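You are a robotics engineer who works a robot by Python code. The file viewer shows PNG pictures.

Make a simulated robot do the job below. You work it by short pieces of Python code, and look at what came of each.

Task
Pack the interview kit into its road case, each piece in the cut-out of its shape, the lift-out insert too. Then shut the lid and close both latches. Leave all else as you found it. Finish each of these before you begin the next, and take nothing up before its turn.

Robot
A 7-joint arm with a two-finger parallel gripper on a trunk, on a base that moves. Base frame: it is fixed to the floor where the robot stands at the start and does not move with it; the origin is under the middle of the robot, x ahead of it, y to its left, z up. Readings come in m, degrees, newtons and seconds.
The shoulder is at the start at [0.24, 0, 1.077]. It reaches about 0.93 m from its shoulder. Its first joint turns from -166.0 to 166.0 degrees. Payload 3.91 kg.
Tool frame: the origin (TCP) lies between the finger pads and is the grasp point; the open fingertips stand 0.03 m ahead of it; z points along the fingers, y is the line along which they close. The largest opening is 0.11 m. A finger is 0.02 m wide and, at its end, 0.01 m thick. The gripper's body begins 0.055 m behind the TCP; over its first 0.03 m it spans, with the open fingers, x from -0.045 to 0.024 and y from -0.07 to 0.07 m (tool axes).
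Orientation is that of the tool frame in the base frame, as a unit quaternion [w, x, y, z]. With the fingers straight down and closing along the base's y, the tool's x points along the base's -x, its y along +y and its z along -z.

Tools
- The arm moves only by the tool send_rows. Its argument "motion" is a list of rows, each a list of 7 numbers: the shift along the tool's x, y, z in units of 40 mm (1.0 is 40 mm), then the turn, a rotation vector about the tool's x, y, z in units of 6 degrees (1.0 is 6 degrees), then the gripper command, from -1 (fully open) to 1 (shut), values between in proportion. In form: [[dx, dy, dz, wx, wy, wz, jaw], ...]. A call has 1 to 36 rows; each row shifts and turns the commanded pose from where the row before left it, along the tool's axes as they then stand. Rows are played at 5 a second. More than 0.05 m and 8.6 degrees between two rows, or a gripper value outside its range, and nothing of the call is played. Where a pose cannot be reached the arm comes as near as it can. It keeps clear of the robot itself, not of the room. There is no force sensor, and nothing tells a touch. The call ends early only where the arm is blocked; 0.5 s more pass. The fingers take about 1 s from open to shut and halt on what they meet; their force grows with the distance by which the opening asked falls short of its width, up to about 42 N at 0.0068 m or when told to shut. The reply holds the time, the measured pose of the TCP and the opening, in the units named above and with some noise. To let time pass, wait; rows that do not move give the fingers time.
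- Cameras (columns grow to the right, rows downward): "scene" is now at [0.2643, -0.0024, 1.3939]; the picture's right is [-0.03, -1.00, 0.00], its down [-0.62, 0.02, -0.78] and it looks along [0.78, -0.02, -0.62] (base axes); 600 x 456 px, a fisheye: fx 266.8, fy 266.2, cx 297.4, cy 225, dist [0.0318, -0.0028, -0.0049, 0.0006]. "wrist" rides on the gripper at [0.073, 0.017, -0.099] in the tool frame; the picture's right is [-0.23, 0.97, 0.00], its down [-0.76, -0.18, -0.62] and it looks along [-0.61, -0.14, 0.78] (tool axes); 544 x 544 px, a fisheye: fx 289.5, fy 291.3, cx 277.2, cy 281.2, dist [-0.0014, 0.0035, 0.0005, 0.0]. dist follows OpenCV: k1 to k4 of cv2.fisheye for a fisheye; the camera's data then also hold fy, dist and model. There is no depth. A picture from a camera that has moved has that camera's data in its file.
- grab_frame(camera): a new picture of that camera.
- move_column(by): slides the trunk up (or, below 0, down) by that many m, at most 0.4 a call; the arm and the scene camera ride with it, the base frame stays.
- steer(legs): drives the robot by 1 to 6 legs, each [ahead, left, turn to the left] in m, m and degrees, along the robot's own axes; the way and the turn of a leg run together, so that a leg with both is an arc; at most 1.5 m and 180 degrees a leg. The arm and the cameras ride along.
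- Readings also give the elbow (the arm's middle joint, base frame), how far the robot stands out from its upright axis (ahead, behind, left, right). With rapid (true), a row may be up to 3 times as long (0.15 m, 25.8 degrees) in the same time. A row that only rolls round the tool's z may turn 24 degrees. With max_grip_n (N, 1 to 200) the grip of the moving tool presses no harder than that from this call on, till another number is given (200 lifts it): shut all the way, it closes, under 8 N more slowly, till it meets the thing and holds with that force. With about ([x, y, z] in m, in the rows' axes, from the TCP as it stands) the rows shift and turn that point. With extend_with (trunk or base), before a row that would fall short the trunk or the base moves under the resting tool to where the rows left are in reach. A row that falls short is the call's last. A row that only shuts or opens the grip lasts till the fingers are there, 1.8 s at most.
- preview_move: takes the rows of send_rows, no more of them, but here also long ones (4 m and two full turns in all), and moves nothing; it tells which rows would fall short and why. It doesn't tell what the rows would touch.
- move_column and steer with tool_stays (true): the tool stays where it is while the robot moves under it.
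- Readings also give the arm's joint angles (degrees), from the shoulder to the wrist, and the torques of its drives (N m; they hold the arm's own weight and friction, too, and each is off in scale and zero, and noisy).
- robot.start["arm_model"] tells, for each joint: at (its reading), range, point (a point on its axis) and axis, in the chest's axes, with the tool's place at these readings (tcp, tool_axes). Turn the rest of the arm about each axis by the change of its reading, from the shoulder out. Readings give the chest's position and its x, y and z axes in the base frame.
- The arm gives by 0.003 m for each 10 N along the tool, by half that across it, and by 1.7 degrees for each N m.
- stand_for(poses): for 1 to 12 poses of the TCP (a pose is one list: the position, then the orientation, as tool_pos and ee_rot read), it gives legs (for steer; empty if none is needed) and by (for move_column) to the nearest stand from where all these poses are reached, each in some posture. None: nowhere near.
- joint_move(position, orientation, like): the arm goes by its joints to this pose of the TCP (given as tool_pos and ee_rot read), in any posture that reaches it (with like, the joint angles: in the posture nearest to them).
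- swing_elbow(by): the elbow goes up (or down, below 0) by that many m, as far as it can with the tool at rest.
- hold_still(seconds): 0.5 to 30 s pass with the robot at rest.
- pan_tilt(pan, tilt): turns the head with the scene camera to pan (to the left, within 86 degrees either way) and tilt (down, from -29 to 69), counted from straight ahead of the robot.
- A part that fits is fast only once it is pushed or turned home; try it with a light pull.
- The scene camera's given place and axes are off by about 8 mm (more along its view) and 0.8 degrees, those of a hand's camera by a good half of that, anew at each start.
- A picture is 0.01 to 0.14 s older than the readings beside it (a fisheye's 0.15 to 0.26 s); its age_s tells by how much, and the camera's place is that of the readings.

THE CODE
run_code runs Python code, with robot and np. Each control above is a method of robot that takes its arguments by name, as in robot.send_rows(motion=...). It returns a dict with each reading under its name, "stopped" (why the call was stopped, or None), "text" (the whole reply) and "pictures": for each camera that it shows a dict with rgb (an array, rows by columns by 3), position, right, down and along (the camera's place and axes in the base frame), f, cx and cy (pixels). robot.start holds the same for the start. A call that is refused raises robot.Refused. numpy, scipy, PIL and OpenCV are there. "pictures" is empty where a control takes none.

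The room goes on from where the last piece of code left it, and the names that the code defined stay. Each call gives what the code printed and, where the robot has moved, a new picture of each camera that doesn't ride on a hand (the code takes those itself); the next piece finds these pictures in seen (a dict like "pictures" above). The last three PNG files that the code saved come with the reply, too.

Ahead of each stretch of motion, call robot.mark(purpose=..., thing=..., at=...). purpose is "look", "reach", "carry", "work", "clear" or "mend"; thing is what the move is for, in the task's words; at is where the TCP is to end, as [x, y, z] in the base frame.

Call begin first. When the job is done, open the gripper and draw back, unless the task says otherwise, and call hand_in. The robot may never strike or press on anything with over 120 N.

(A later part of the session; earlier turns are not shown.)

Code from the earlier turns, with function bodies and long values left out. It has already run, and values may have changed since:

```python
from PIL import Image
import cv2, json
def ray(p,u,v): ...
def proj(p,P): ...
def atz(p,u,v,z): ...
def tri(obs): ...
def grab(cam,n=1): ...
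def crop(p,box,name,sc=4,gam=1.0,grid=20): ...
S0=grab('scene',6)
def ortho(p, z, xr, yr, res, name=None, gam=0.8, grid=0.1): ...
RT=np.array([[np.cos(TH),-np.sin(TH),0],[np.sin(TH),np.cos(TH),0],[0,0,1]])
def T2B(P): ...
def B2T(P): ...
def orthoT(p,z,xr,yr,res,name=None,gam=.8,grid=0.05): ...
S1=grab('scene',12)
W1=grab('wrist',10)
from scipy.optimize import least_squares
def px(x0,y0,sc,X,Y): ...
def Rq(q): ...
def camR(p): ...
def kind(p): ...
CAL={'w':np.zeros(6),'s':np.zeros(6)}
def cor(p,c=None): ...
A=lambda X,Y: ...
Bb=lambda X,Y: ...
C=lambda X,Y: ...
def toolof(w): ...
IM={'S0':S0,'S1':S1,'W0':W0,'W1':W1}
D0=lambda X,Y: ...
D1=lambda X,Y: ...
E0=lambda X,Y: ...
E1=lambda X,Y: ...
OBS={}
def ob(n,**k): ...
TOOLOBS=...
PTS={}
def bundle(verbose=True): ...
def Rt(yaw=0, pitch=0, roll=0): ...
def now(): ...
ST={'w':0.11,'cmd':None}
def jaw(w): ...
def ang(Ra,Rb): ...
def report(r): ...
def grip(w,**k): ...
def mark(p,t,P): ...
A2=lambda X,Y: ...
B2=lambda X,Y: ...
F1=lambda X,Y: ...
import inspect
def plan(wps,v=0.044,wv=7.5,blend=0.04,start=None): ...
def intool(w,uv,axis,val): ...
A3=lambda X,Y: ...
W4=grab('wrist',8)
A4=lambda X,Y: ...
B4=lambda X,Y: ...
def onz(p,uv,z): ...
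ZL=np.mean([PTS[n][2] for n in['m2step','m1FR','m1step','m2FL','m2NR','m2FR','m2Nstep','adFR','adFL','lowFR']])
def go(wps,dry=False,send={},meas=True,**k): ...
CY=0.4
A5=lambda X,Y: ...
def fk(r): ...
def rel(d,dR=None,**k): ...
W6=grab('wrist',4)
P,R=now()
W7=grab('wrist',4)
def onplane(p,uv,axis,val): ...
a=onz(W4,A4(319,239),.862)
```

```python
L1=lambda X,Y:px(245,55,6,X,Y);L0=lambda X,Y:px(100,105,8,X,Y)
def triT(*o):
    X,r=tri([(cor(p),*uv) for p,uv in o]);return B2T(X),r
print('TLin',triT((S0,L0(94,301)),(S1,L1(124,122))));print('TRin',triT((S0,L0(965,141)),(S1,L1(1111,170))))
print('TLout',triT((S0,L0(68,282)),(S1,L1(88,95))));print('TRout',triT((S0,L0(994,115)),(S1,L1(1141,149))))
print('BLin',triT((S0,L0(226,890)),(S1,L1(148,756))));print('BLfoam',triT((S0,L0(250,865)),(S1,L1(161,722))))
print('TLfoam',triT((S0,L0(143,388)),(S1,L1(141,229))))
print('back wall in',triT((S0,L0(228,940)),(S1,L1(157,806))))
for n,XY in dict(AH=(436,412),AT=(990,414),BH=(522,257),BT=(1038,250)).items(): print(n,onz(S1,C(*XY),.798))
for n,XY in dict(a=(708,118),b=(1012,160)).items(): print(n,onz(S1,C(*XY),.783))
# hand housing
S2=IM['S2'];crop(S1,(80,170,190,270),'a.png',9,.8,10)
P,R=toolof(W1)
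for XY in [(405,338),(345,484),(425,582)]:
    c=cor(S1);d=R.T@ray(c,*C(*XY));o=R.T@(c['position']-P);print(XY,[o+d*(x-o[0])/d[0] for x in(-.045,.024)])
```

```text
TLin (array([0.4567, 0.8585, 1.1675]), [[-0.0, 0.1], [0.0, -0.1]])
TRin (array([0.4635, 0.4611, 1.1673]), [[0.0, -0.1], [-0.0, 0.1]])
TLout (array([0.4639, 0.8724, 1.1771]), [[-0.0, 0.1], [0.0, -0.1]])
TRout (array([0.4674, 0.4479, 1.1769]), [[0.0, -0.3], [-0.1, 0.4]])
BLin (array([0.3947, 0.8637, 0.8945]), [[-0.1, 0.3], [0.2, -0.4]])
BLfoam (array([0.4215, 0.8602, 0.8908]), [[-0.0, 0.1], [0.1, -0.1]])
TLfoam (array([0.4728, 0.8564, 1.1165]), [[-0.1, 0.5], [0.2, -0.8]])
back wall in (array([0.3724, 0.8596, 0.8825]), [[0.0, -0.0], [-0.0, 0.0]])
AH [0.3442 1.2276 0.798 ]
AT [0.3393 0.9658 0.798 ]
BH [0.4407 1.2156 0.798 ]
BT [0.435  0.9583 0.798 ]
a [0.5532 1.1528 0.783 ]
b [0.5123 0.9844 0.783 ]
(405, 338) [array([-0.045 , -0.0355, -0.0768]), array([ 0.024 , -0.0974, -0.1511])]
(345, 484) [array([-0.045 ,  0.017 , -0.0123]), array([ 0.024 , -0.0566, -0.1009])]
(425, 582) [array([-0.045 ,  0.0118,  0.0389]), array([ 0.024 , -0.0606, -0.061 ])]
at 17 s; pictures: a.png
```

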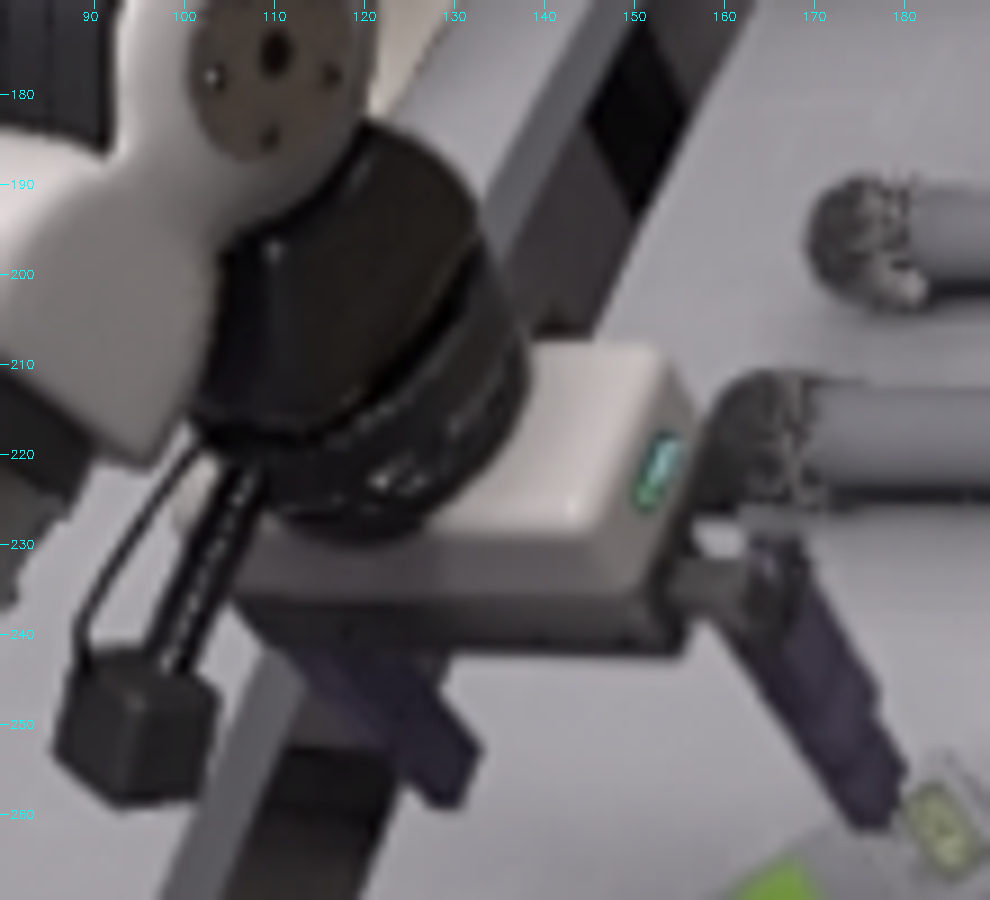

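```python
mark('clear','power adapter',[0.303,0.53,0.94])
grip(0.056)
W8=grab('wrist',3);IM['W8']=W8
P,R=now()
wp=[([P[0],P[1],0.945],Rt(CY),0.056),([0.29,0.80,0.965],Rt(45),0.065),([0.342,1.11,0.93],Rt(91))]
go(wp,dry=True)
mark('reach','near handheld microphone',[0.342,1.11,0.93])
go(wp,blend=.04)
W9=grab('wrist',6);IM['W9']=W9
crop(W8,(170,110,400,330),'a.png',3,.7,10);
crop(W9,(0,0,544,420),'b.png',3,.75);
```

```text
t 17.2 stop None T [0.3027 0.5297 0.8463] w 0.0561 err mm [ 0.3  0.5 -0.1] deg [-0.02 -0.07 -0.1 ]
  q [-18.8, 95.9, 98.3, 96.0, 85.1, 81.2, 102.5] tq [1.65, 21.09, -11.97, -0.05, 0.14, -0.07, -0.2] elb [0.1876 0.8704 1.1041] chest z 1.0717
17 every row is in reach
t 21.1 stop None T [0.3396 1.1084 0.9286] w 0.0652 err mm [-2.4 -1.6 -1.4] deg [-0.05  0.27  0.14]
  q [-72.5, 101.4, 94.5, 78.8, 77.9, 88.0, 82.8] tq [1.68, 23.63, -11.24, -1.04, 0.23, -0.02, -0.2] elb [-0.0193  1.1159  1.1379] chest z 1.0717
at 21 s; pictures: scene, a.png, b.png
```

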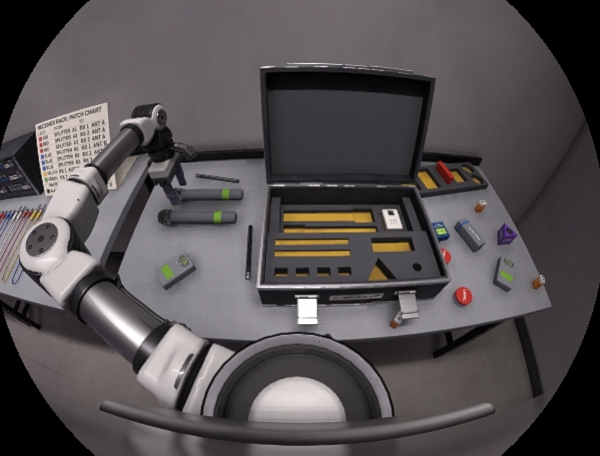

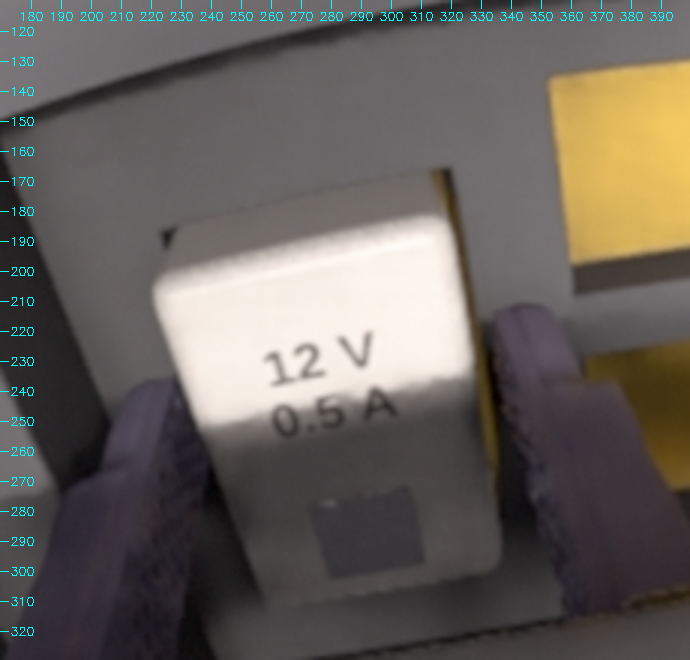

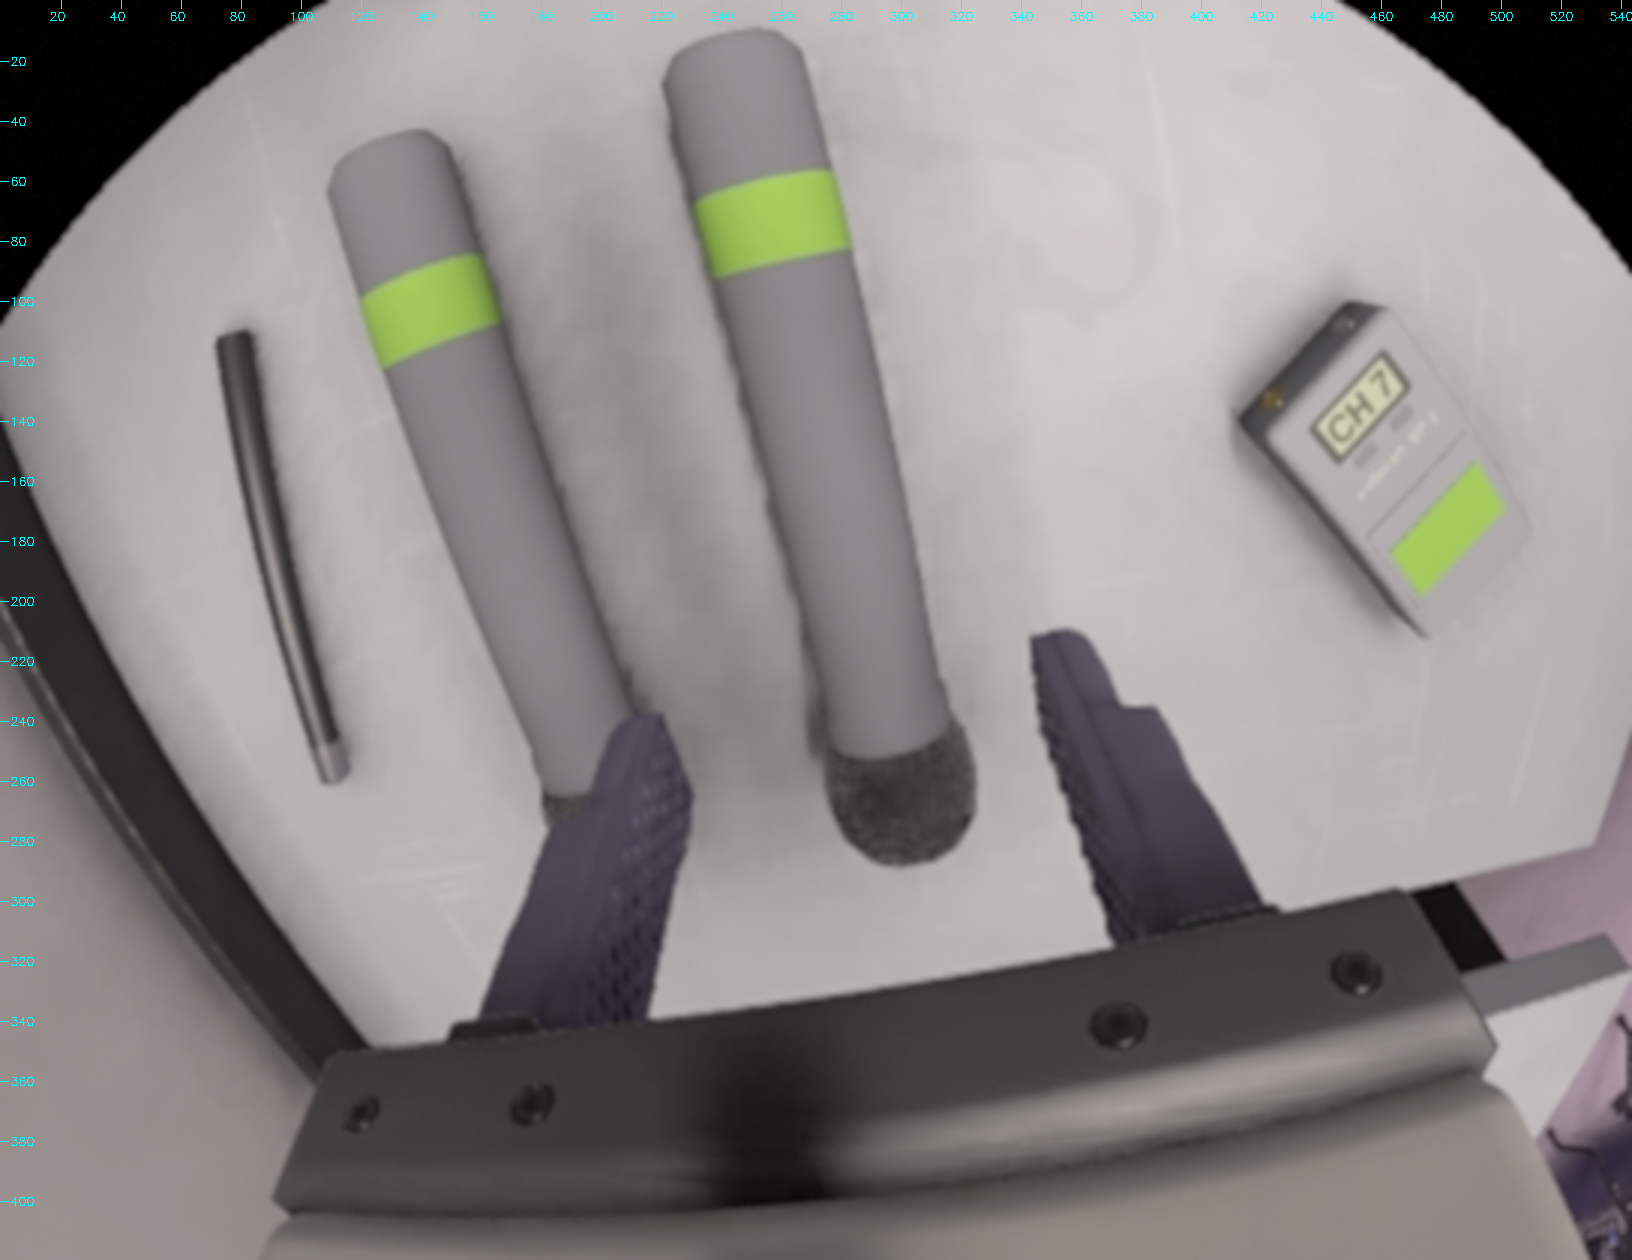

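```python
def oT(p,z,xr,yr,res,name,gam=.8,grid=.02): return orthoT(cor(p),z,xr,yr,res,name,gam,grid)
oT(W9,.797,(.28,.58),(.93,1.27),.00025,'a.png')
crop(W9,(400,80,530,230),'b.png',6,.9,10);
```

```text
at 21 s; pictures: a.png, b.png
```

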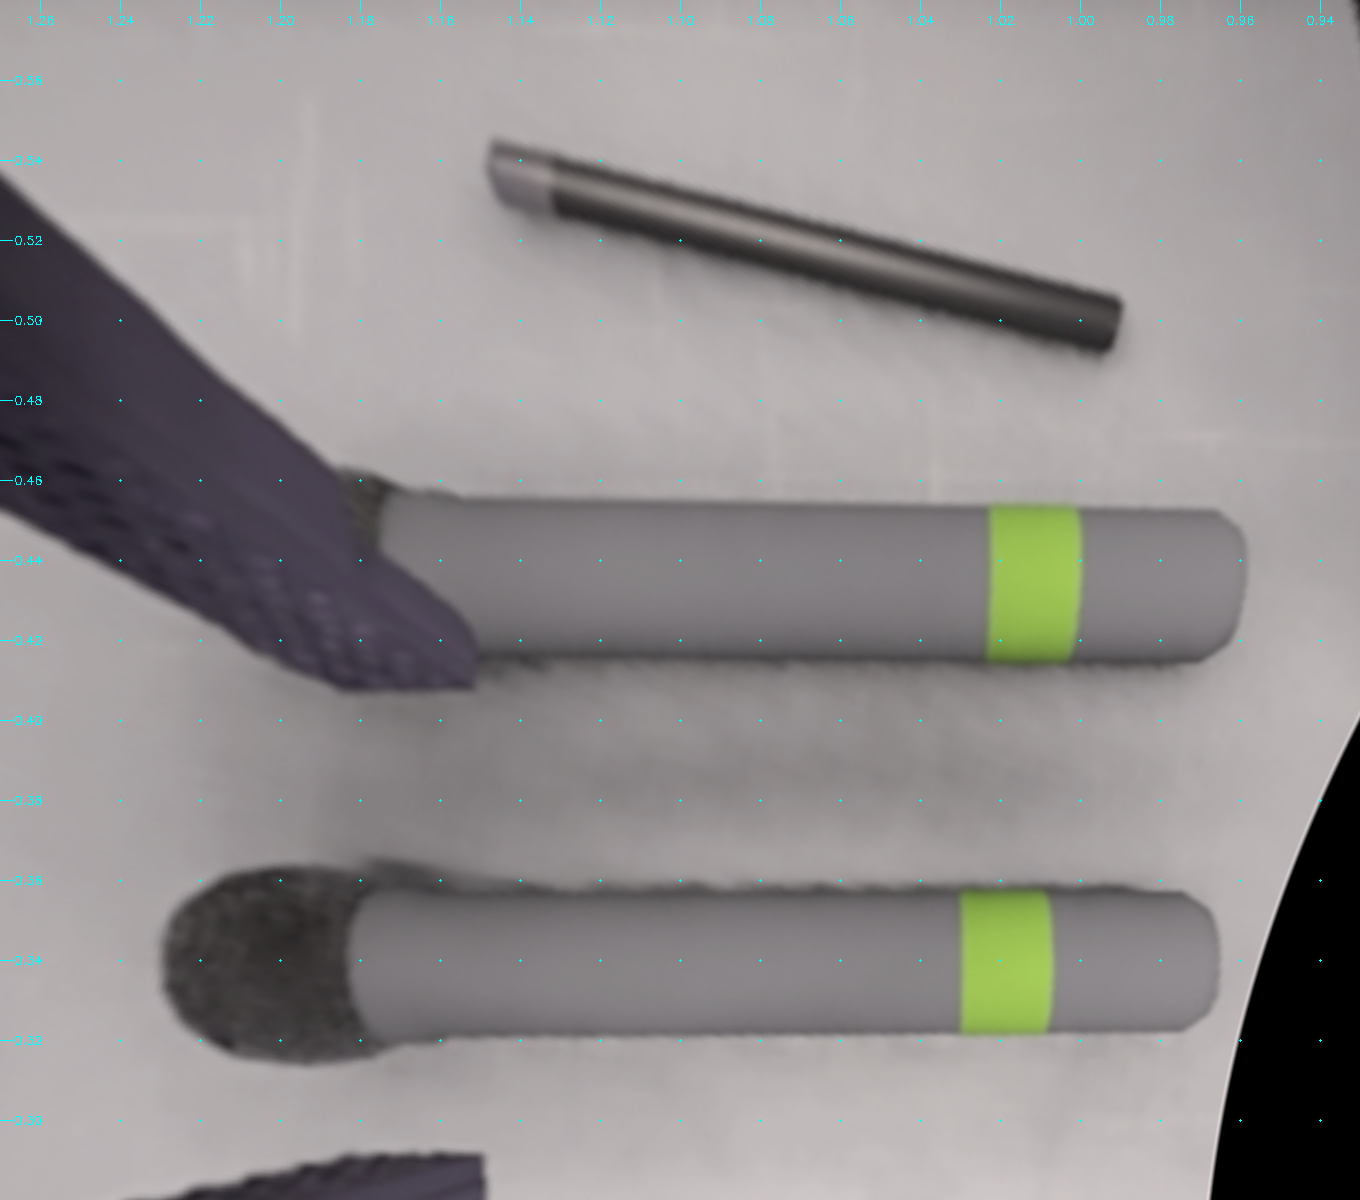

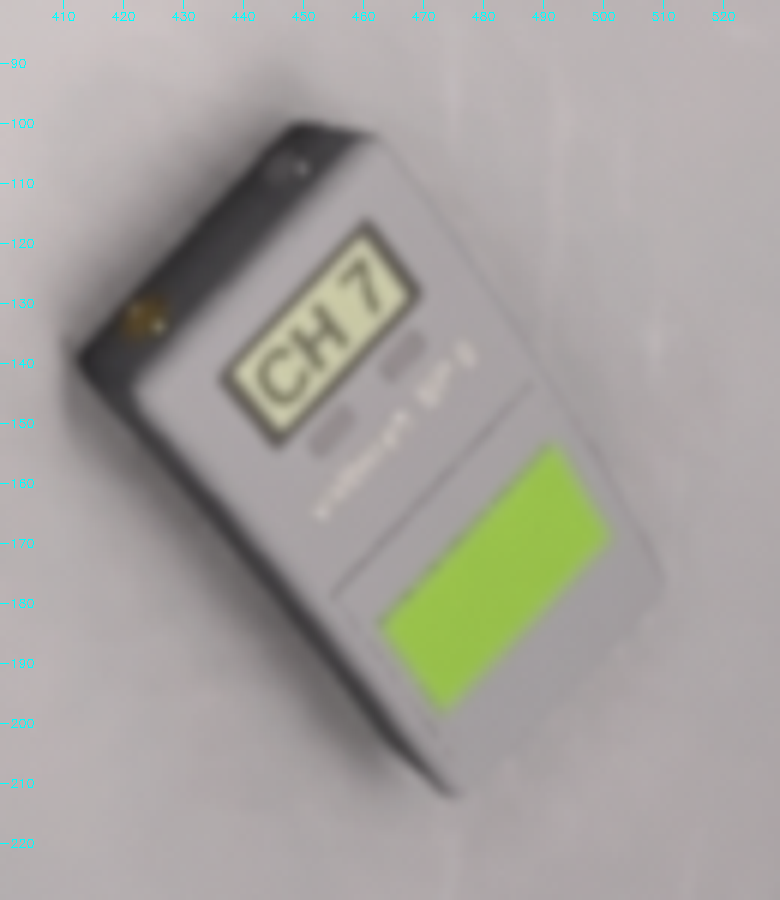

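```python
G9=lambda X,Y:px(400,80,6,X,Y)
ob('g4',W9=G9(554,439));ob('g1',W9=G9(614,535));ob('g2',W9=G9(444,716));ob('g3',W9=G9(376,627))
ob('d1',W1=Bb(240,450),W9=G9(424,292));ob('d2',W1=Bb(375,537),W9=G9(277,451));ob('d3',W1=Bb(333,587),W9=G9(217,379));ob('d4',W1=Bb(198,502),W9=G9(367,217))
src=inspect.getsource if False else None
JS=[.0007,.0007,.0007,.001,.001,.001]
def bundle(verbose=True):
    names=[n for n in OBS if len(OBS[n])>1]
    X0=[tri([(cor(IM[k]),*uv) for k,uv in OBS[n].items()])[0] for n in names]
    ims=sorted({k for n in names for k in OBS[n]})
    idx={k:[i for i,n in enumerate(names) if k in OBS[n]] for k in ims};UV={k:np.array([OBS[names[i]][k] for i in idx[k]]) for k in ims}
    def f(x,det=False):
        cw,cs=x[:6],x[6:12];fw=x[12];j=x[13:13+6*len(ims)].reshape(-1,6);X=x[13+6*len(ims):].reshape(-1,3)
        cams={k:cor(IM[k],(cw if kind(IM[k])=='w' else cs)+j[i]) for i,k in enumerate(ims)}
        r=[];lab=[]
        for k in ims:
            r.append((proj(cams[k],X[idx[k]])-UV[k])/.45);lab+=[(names[i],k) for i in idx[k]]
        for k,kw,t,uv,sg in TOOLOBS:
            P,R=toolof(IM[kw]);t=np.array(t)*[fw,1,1]
            r.append(((proj(cams[k] if k!=kw else cor(IM[k],cw),P+R@t)-uv)/sg)[None]);lab.append((tuple(t),k))
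        r=np.concatenate(r)
        if det: return lab,r
        pr=[cw/[.003,.003,.006,.006,.006,.006],cs/[.005,.005,.01,.01,.01,.01],[(fw-1)/.05],(j/JS).ravel()]
        return np.concatenate([r.ravel()]+pr)
    x0=np.concatenate([CAL['w'],CAL['s'],[1],np.zeros(6*len(ims)),np.ravel(X0)])
    s=least_squares(f,x0,loss='soft_l1',f_scale=2,x_scale='jac')
    CAL['w']=s.x[:6];CAL['s']=s.x[6:12];sd=np.sqrt(np.diag(np.linalg.inv(s.jac.T@s.jac)))
    for n,P in zip(names,s.x[13+6*len(ims):].reshape(-1,3)):PTS[n]=P
    ST['jit']=dict(zip(ims,s.x[13:13+6*len(ims)].reshape(-1,6)))
    print('w',CAL['w'],'sd',sd[:6]);print('s',CAL['s'],'sd',sd[6:12],'fw',s.x[12],'cost',s.cost)
    if verbose:
        for l,r in zip(*f(s.x,True)):
            if np.linalg.norm(r)>2.5:print('  res',l,r)
    return s
ob('adNR',W4=A4(603,906),W5=A5(273,317),W6=px(200,130,7,170,284),W7=A5(268,386));ob('adNL',W4=A4(952,821),W5=A5(696,218),W6=px(200,130,7,779,143),W7=A5(754,278))
ob('m1NR',W4=B4(44,712),W5=A5(836,88),W7=A5(913,130));ob('m1FR',W5=A5(888,410),W7=A5(958,493));ob('m2NR',W5=A5(907,507),W7=A5(975,596))
s=bundle();print({k:np.round(v*1e3,1).tolist() for k,v in ST['jit'].items()})
for n in ['adNR','adNL','m1NR','m1FR','m2NR','m2FL','m1step','m2step','g1','g2','g3','g4','tFL']:print(n,B2T(PTS[n]))
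mark('reach','near handheld microphone',[0.3393,1.105,0.8228])
go([([0.3393,1.105,0.8228],Rt(90.1,0,1.7))],v=.035)
grip(0)
W10=grab('wrist',4);IM['W10']=W10
crop(W10,(100,0,450,350),'a.png',3,.8);
```

```text
w [-0.0024  0.0001 -0.0059 -0.0018 -0.0061 -0.0005] sd [0.0005 0.0005 0.0008 0.0023 0.0019 0.0014]
s [ 0.0043 -0.0048 -0.0015  0.0114 -0.0098 -0.0004] sd [0.0018 0.0021 0.0012 0.0029 0.0023 0.0016] fw 0.9604424615128503 cost 47.96141308506867
{'S0': [0.3, -0.2, -0.1, 0.0, 0.0, 0.2], 'S1': [-0.2, 0.1, 0.1, 0.1, -0.1, -0.2], 'W0': [0.4, 0.2, -0.5, -0.2, 0.4, -0.2], 'W1': [-0.2, -0.0, -0.4, 0.4, 0.0, 0.2], 'W2': [-0.7, -0.3, 0.1, -0.2, -0.6, 0.0], 'W4': [0.4, -0.9, -0.8, 0.4, 0.2, 0.0], 'W5': [-0.5, -0.4, 0.6, 0.1, -0.3, 0.0], 'W6': [1.3, 1.3, 0.3, -0.3, 0.3, 0.1], 'W7': [-0.6, -0.2, -0.1, 0.0, -0.1, -0.1], 'W9': [-0.2, -0.2, 0.4, 0.0, -0.3, -0.0]}
adNR [0.2681 0.5053 0.8109]
adNL [0.2672 0.5548 0.8131]
m1NR [0.2556 0.5728 0.8106]
m1FR [0.2947 0.573  0.8116]
m2NR [0.3074 0.574  0.8121]
m2FL [0.3517 0.8302 0.8105]
m1step [0.2996 0.7698 0.8123]
m2step [0.3574 0.6312 0.8139]
g1 [0.1276 1.1191 0.8064]
g2 [0.1598 1.1483 0.8061]
g3 [0.175  1.1321 0.8056]
g4 [0.1414 1.1033 0.8051]
tFL [-0.0042  1.3085  0.7765]
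t 22.5 stop None T [0.3419 1.1028 0.8216] w 0.0652 err mm [ 2.6 -2.2 -1.2] deg [-0.18 -0.28  0.19]
  q [-71.7, 94.0, 101.5, 80.9, 85.7, 79.2, 80.6] tq [1.18, 24.06, -11.58, 0.25, 0.16, -0.12, -0.17] elb [-0.0169  1.1187  1.0887] chest z 1.0717
t 23.5 stop None T [0.342  1.1028 0.8216] w 0.0355 err mm [ 2.7 -2.2 -1.2] deg [-0.18 -0.29  0.18]
  q [-71.7, 94.0, 101.5, 80.9, 85.7, 79.2, 80.6] tq [1.86, 23.48, -11.64, -0.03, 0.17, -0.06, -0.18] elb [-0.0169  1.1187  1.0887] chest z 1.0717
at 24 s; pictures: scene, a.png
```

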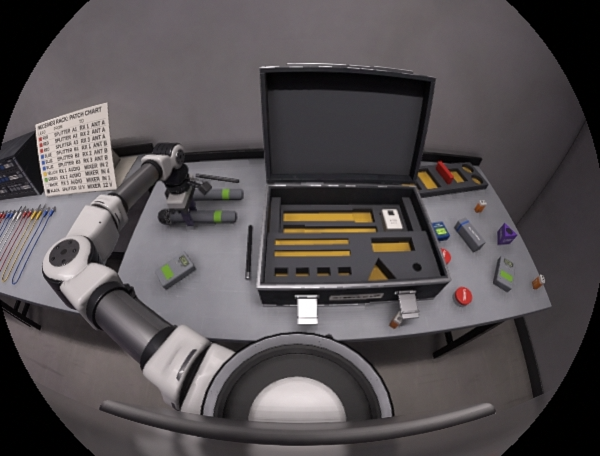

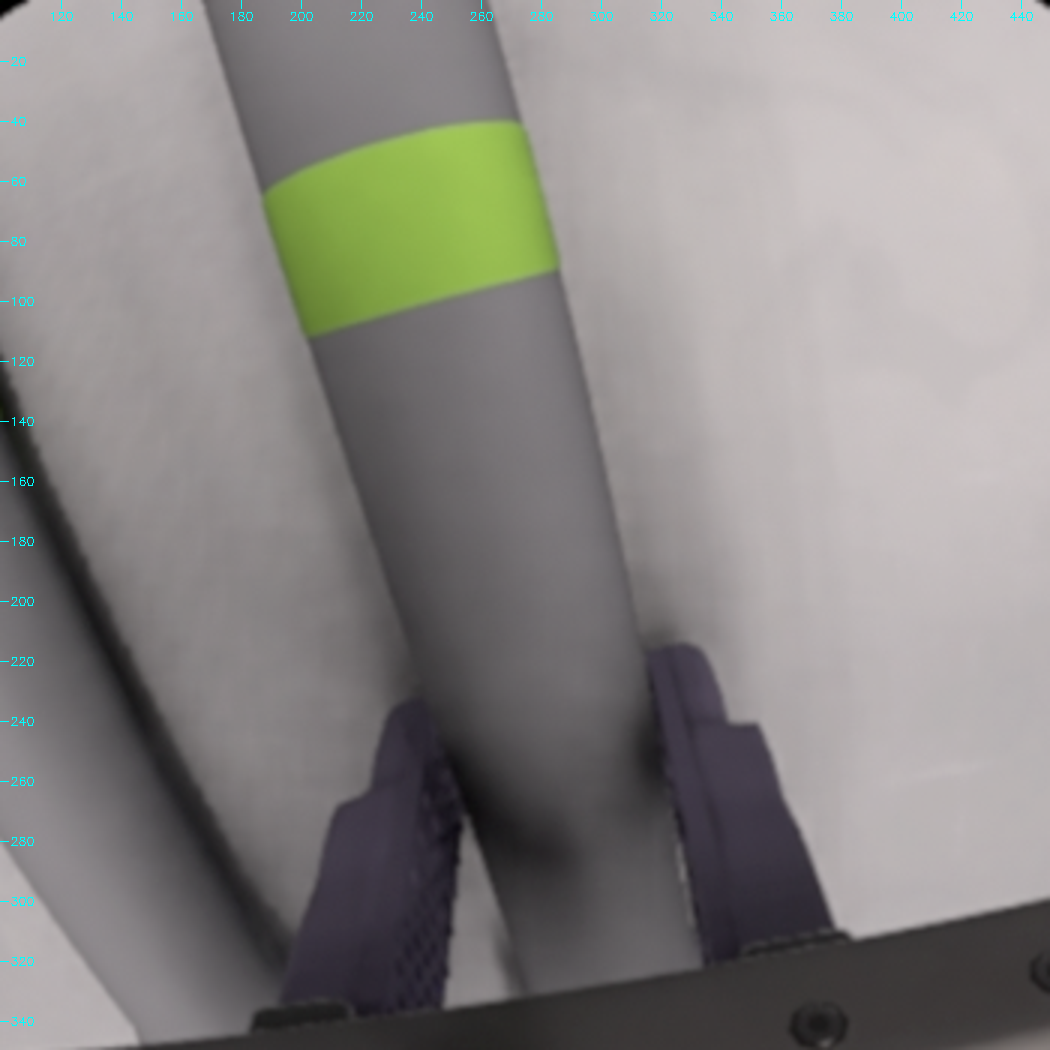

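```python
P,R=now()
wp=[([P[0],P[1],0.958],R),([0.275,0.7105,0.958],Rt(90.3)),([0.275,0.7105,0.875],Rt(90.3))]
go(wp,dry=True)
mark('carry','near handheld microphone',[0.275,0.7105,0.875])
go(wp,blend=.025)
W11=grab('wrist',6);IM['W11']=W11
crop(W11,(0,0,544,400),'a.png',3,.7);
```

```text
16 every row is in reach
t 27.1 stop None T [0.2725 0.7102 0.8751] w 0.0355 err mm [-2.5 -0.3  0.1] deg [0.09 0.25 0.12]
  q [-47.4, 103.5, 97.0, 115.3, 80.5, 78.3, 23.0] tq [1.45, 19.72, -13.04, -0.76, 0.1, -0.07, -0.18] elb [0.1014 1.0225 1.1473] chest z 1.0692
at 27 s; pictures: scene, a.png
```

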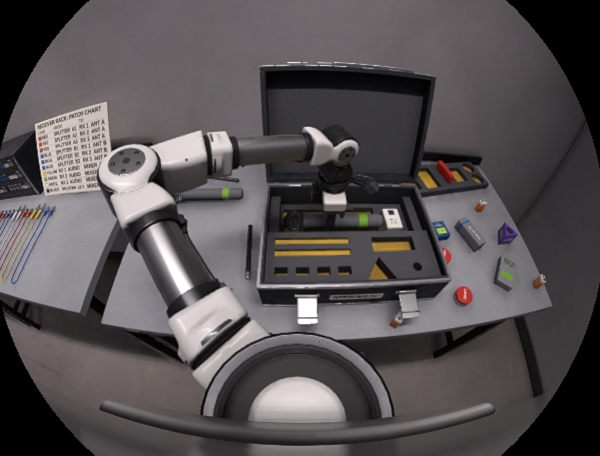

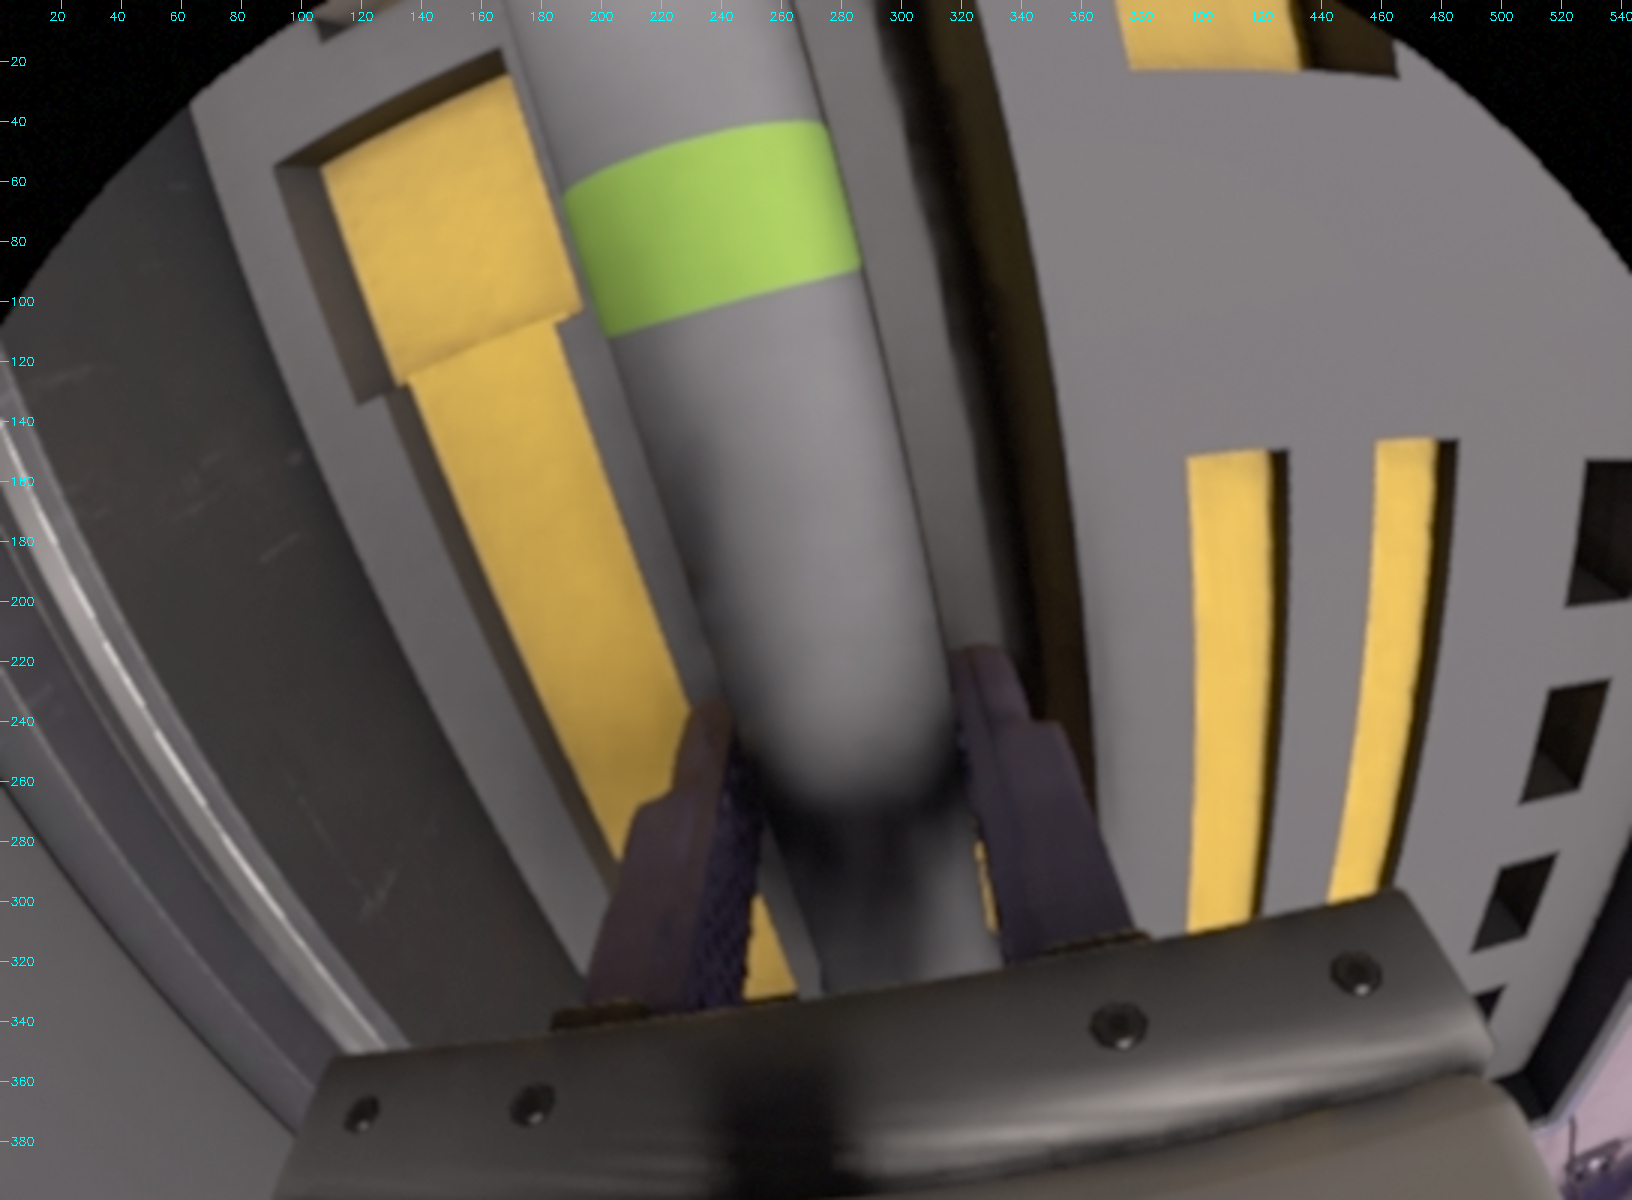

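```python
from scipy.ndimage import map_coordinates
M=dict(yaw=0.4,ZF=.862,ZL=.8118,ad0=.267,ad1=.338,adb0=.505,adb1=.5545,m1=.2748,m2=.333,wb=.0196,wh=.0255,mb0=.573,mb1=.830,m1s=.7695,m2s=.6312,
 an1=.1765,an2=.2088,anw=.0083,anb0=.668,anb1=.842,ba=.129,baw=.0096,bb=.8245,bp=.045,bbw=.0146,tx0=.177,tx1=.217,txb0=.506,txb1=.613,
 tA=.160,tB=.6055,t0=.0995,tw=.035,ha=.1315,hb=.516,hr=.0108,fb=.236)
C0=np.array([.23,.66,0])
def c2t(P,m=None):
    m=m or M;y=np.radians(m['yaw']);R=np.array([[np.cos(y),-np.sin(y),0],[np.sin(y),np.cos(y),0],[0,0,1]]);return (np.asarray(P,float)-C0)@R.T+C0
def t2c(P,m=None):
    m=m or M;y=np.radians(m['yaw']);R=np.array([[np.cos(y),-np.sin(y),0],[np.sin(y),np.cos(y),0],[0,0,1]]);return (np.asarray(P,float)-C0)@R+C0
def polys(m):
    g=type('g',(),m);rect=lambda a0,a1,b0,b1:[(a0,b0),(a1,b0),(a1,b1),(a0,b1)]  # CCW
    D={}
    D['ad']=(rect(g.ad0,g.ad1,g.adb0,g.adb1),g.ZL)
    D['m1']=([(g.m1-g.wb,g.mb0),(g.m1+g.wb,g.mb0),(g.m1+g.wb,g.m1s),(g.m1+g.wh,g.m1s),(g.m1+g.wh,g.mb1),(g.m1-g.wh,g.mb1),(g.m1-g.wh,g.m1s),(g.m1-g.wb,g.m1s)],g.ZL)
    D['m2']=([(g.m2-g.wh,g.mb0),(g.m2+g.wh,g.mb0),(g.m2+g.wh,g.m2s),(g.m2+g.wb,g.m2s),(g.m2+g.wb,g.mb1),(g.m2-g.wb,g.mb1),(g.m2-g.wb,g.m2s),(g.m2-g.wh,g.m2s)],g.ZL)
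    for k in('an1','an2'):D[k]=(rect(m[k]-g.anw,m[k]+g.anw,g.anb0,g.anb1),g.ZF)
    for i in range(4):D['b%d'%(i+1)]=(rect(g.ba-g.baw,g.ba+g.baw,g.bb-i*g.bp-g.bbw,g.bb-i*g.bp+g.bbw),g.ZF)
    D['tx']=(rect(g.tx0,g.tx1,g.txb0,g.txb1),g.ZF)
    D['tri']=([(g.t0,g.tB-g.tw),(g.tA,g.tB),(g.t0,g.tB+g.tw)],g.ZF)
    D['hole']=([(g.ha+g.hr*np.cos(t),g.hb+g.hr*np.sin(t)) for t in np.arange(16)*np.pi/8],g.ZF)
    D['fb']=([(g.fb,.85),(g.fb,.47)],g.ZF)
    return D
def segs(m):
    S=[];N=[]
    for k,(pl,z) in polys(m).items():
        for i in range(len(pl) if len(pl)>2 else 1):
            a,b=pl[i],pl[(i+1)%len(pl)];S.append([[*a,z],[*b,z]]);N.append(k)
    return T2B(c2t(np.array(S),m)),N
def handmask(w,held=None):
    # pixels covered by the gripper (w: opening) and by a held box (tool frame bounds)
    mk=np.zeros((544,544),np.uint8)
    cv2.fillPoly(mk,[np.array([(104,345),(300,322),(470,290),(505,348),(544,420),(544,544),(60,544),(66,460),(86,398)])],1)
    P,R=toolof(W1);c=cor(W1)
    def box(x0,x1,y0,y1,z0,z1):
        g=np.array([[x,y,z] for x in np.linspace(x0,x1,7) for y in np.linspace(y0,y1,4) for z in np.linspace(z0,z1,4)])
        cv2.fillPoly(mk,[cv2.convexHull(proj(c,P+g@R.T).round().astype(np.int32))],1)
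    box(-.011,.011,w/2,w/2+.015,-.055,.031);box(-.011,.011,-w/2-.015,-w/2,-.055,.031)
    if held is not None: box(*held)
    mk=cv2.dilate(mk,np.ones((7,7),np.uint8))
    yy,xx=np.mgrid[:544,:544];mk[np.hypot(xx-277,yy-281)>318]=1;mk[:4]=1;mk[-4:]=1;mk[:,:4]=1;mk[:,-4:]=1
    return mk
def findedges(p,cam,S,use,mask,rng,step=.003,thr=14,vis=None,greychk=True):
    im=p['rgb'].astype(float);out=[]
    for i,(a,b) in enumerate(S):
        if not use[i]:continue
        L=np.linalg.norm(b-a);n=max(1,int((L-.003)/step)+1);ts=(np.linspace(.0015,L-.0015,n)/L) if n>1 else [.5]
        d=(b-a)/L;o=np.cross(d,[0,0,1.]) if abs(d[2])<.9 else np.array([1.,0,0])
        for t in ts:
            P=a+t*(b-a)
            if vis and not vis(cam,P):continue
            uv,u1,u2=proj(cam,np.array([P,P+d*.001,P+o*.001]))
            if not(4<uv[0]<im.shape[1]-5 and 4<uv[1]<im.shape[0]-5) or (mask is not None and mask[int(uv[1]),int(uv[0])]):continue
            tg=(u1-uv)/np.linalg.norm(u1-uv);nn=np.array([-tg[1],tg[0]]);nn*=np.sign(nn@(u2-uv))
            ss=np.arange(rng+1.5,-rng-1.6,-.25)
            pr=np.mean([np.stack([map_coordinates(im[...,c],[uv[1]+ss*nn[1]+e*tg[1],uv[0]+ss*nn[0]+e*tg[0]],order=1) for c in range(3)],1) for e in(-1,0,1)],0)
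            gr=np.linalg.norm(pr[4:]-pr[:-4],axis=1);sc=ss[2:-2]
            pk=[j for j in range(1,len(gr)-1) if gr[j]>=gr[j-1] and gr[j]>gr[j+1] and gr[j]>max(thr,.25*gr.max())]
            if not pk:continue
            j=pk[0] if greychk else max(pk,key=lambda j:gr[j])
            oc=pr[max(0,j-6)]
            if greychk and (oc.max()-oc.min()>16 or oc.mean()<45):continue
            w=np.clip(gr[max(0,j-4):j+5]-.6*gr[j],0,None);s0=(w*sc[max(0,j-4):j+5]).sum()/w.sum()
            out.append((i,t,*(uv+s0*nn),*nn))
    return np.array(out).reshape(-1,6)
def casevis(cam,P):
    o=B2T(cam['position']);q=B2T(P)
    x=q+(o-q)*(.883-q[2])/(o[2]-q[2])
    if not(.09<x[0]<.372 and .462<x[1]<.862):return False
    if q[2]<.85:
        x=q+(o-q)*(.863-q[2])/(o[2]-q[2])
        if x[0]<.240:return False
    return True
def eres(cam,S,E):
    i=E[:,0].astype(int);P=S[i,0]+E[:,1:2]*(S[i,1]-S[i,0]);return ((proj(cam,P)-E[:,2:4])*E[:,4:6]).sum(1)
def overlay(p,cam,S,E,name,box=(0,0,544,400),sc=3,gam=.7,extra=[]):
    im=crop(p,box,name,sc,gam,0);f=lambda uv:tuple(np.round((np.array(uv)-box[:2]+.5)*sc*8).astype(int))
    for col,SS in [((0,255,255),S)]+[((255,0,255),x) for x in extra]:
      for a,b in SS:
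        q=proj(cam,a+np.linspace(0,1,12)[:,None]*(b-a))
        for k in range(11):cv2.line(im,f(q[k]),f(q[k+1]),col,1,cv2.LINE_AA,3)
    if E is not None:
      for e in E:cv2.circle(im,f(e[2:4]),12,(255,0,0),-1,cv2.LINE_AA,3)
    Image.fromarray(im).save(name)
ADH=(-.035,.035,-.023,.023,.010,.052);MICH=(-.12,.14,-.019,.019,.005,.043)
CI={'W1':(handmask(.11),[]),'W2':(handmask(.085),[]),'W4':(handmask(.045,ADH),[]),'W5':(handmask(.045,ADH),[]),'W7':(handmask(.045,ADH),[]),'W11':(handmask(.0355,MICH),['ad'])}
JIT={}
def fitcase(rngs=(4,2.5,2),free=None):
    keys=list(M) if free is None else free;ims=list(CI);M0=dict(M);cw0=CAL['w'].copy()
    for rng in rngs:
        S,N=segs(M);E={}
        for k in ims:
            E[k]=findedges(IM[k],cor(IM[k],CAL['w']+JIT.get(k,0)),S,[n not in CI[k][1] for n in N],CI[k][0],rng,vis=casevis)
        def f(x):
            m=dict(M);m.update(zip(keys,x[:len(keys)]));cw=x[len(keys):len(keys)+6];j=x[len(keys)+6:].reshape(-1,6);S,_=segs(m)
            r=[eres(cor(IM[k],cw+j[i]),S,E[k])/.6 for i,k in enumerate(ims)]
            return np.concatenate(r+[[(m[k]-M0[k])/(1 if k=='yaw' else .003) for k in keys],(cw-cw0)/[.0005,.0005,.0008,.0023,.002,.0014],(j/JS).ravel()])
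        x0=np.concatenate([[M[k] for k in keys],CAL['w']]+[JIT.get(k,np.zeros(6)) for k in ims])
        s=least_squares(f,x0,loss='cauchy',f_scale=1.5,x_scale=np.concatenate([[.1 if k=='yaw' else .001 for k in keys],np.full(6+6*len(ims),.001)]))
        M.update(zip(keys,s.x[:len(keys)]));CAL['w']=s.x[len(keys):len(keys)+6]
        for i,k in enumerate(ims):JIT[k]=s.x[len(keys)+6+6*i:][:6]
    S,N=segs(M)
    for k in ims:
        r=eres(cor(IM[k],CAL['w']+JIT[k]),S,E[k]);print(k,len(r),'mad %.2f'%np.median(abs(r)),np.round(JIT[k]*1e3,1))
    print({k:round(float(v),4) for k,v in M.items()},CAL['w']);return S,E
S,E=fitcase()
overlay(W11,cor(W11,CAL['w']+JIT['W11']),S,E['W11'],'a.png');overlay(W4,cor(W4,CAL['w']+JIT['W4']),S,E['W4'],'b.png')
```

```text
W1 593 mad 0.16 [-0.1  0.3 -0.2  0.2  0.2  0.1]
W2 185 mad 0.12 [-0.2 -0.3 -0.1  0.6  0.2  0.1]
W4 490 mad 0.07 [ 0.5 -0.5 -0.8  0.2  0.5  0.9]
W5 285 mad 0.06 [-0.2 -0.6  1.5 -1.3 -0.1  0.3]
W7 224 mad 0.06 [-0.2  0.1  0.4  0.6  0.  -1.3]
W11 303 mad 0.15 [-0.8  1.3 -0.3 -0.7 -2.1 -0.2]
{'yaw': 0.263, 'ZF': 0.862, 'ZL': 0.8111, 'ad0': 0.2671, 'ad1': 0.3402, 'adb0': 0.5051, 'adb1': 0.555, 'm1': 0.2747, 'm2': 0.3332, 'wb': 0.0197, 'wh': 0.0262, 'mb0': 0.5726, 'mb1': 0.83, 'm1s': 0.7709, 'm2s': 0.6313, 'an1': 0.1764, 'an2': 0.2084, 'anw': 0.0083, 'anb0': 0.6684, 'anb1': 0.8414, 'ba': 0.1285, 'baw': 0.0096, 'bb': 0.8248, 'bp': 0.046, 'bbw': 0.0142, 'tx0': 0.1762, 'tx1': 0.217, 'txb0': 0.5067, 'txb1': 0.6133, 'tA': 0.16, 'tB': 0.6055, 't0': 0.0995, 'tw': 0.035, 'ha': 0.1315, 'hb': 0.516, 'hr': 0.0108, 'fb': 0.2346} [-0.0029 -0.0001 -0.0063 -0.0009 -0.0058  0.    ]
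at 27 s; pictures: a.png, b.png
```

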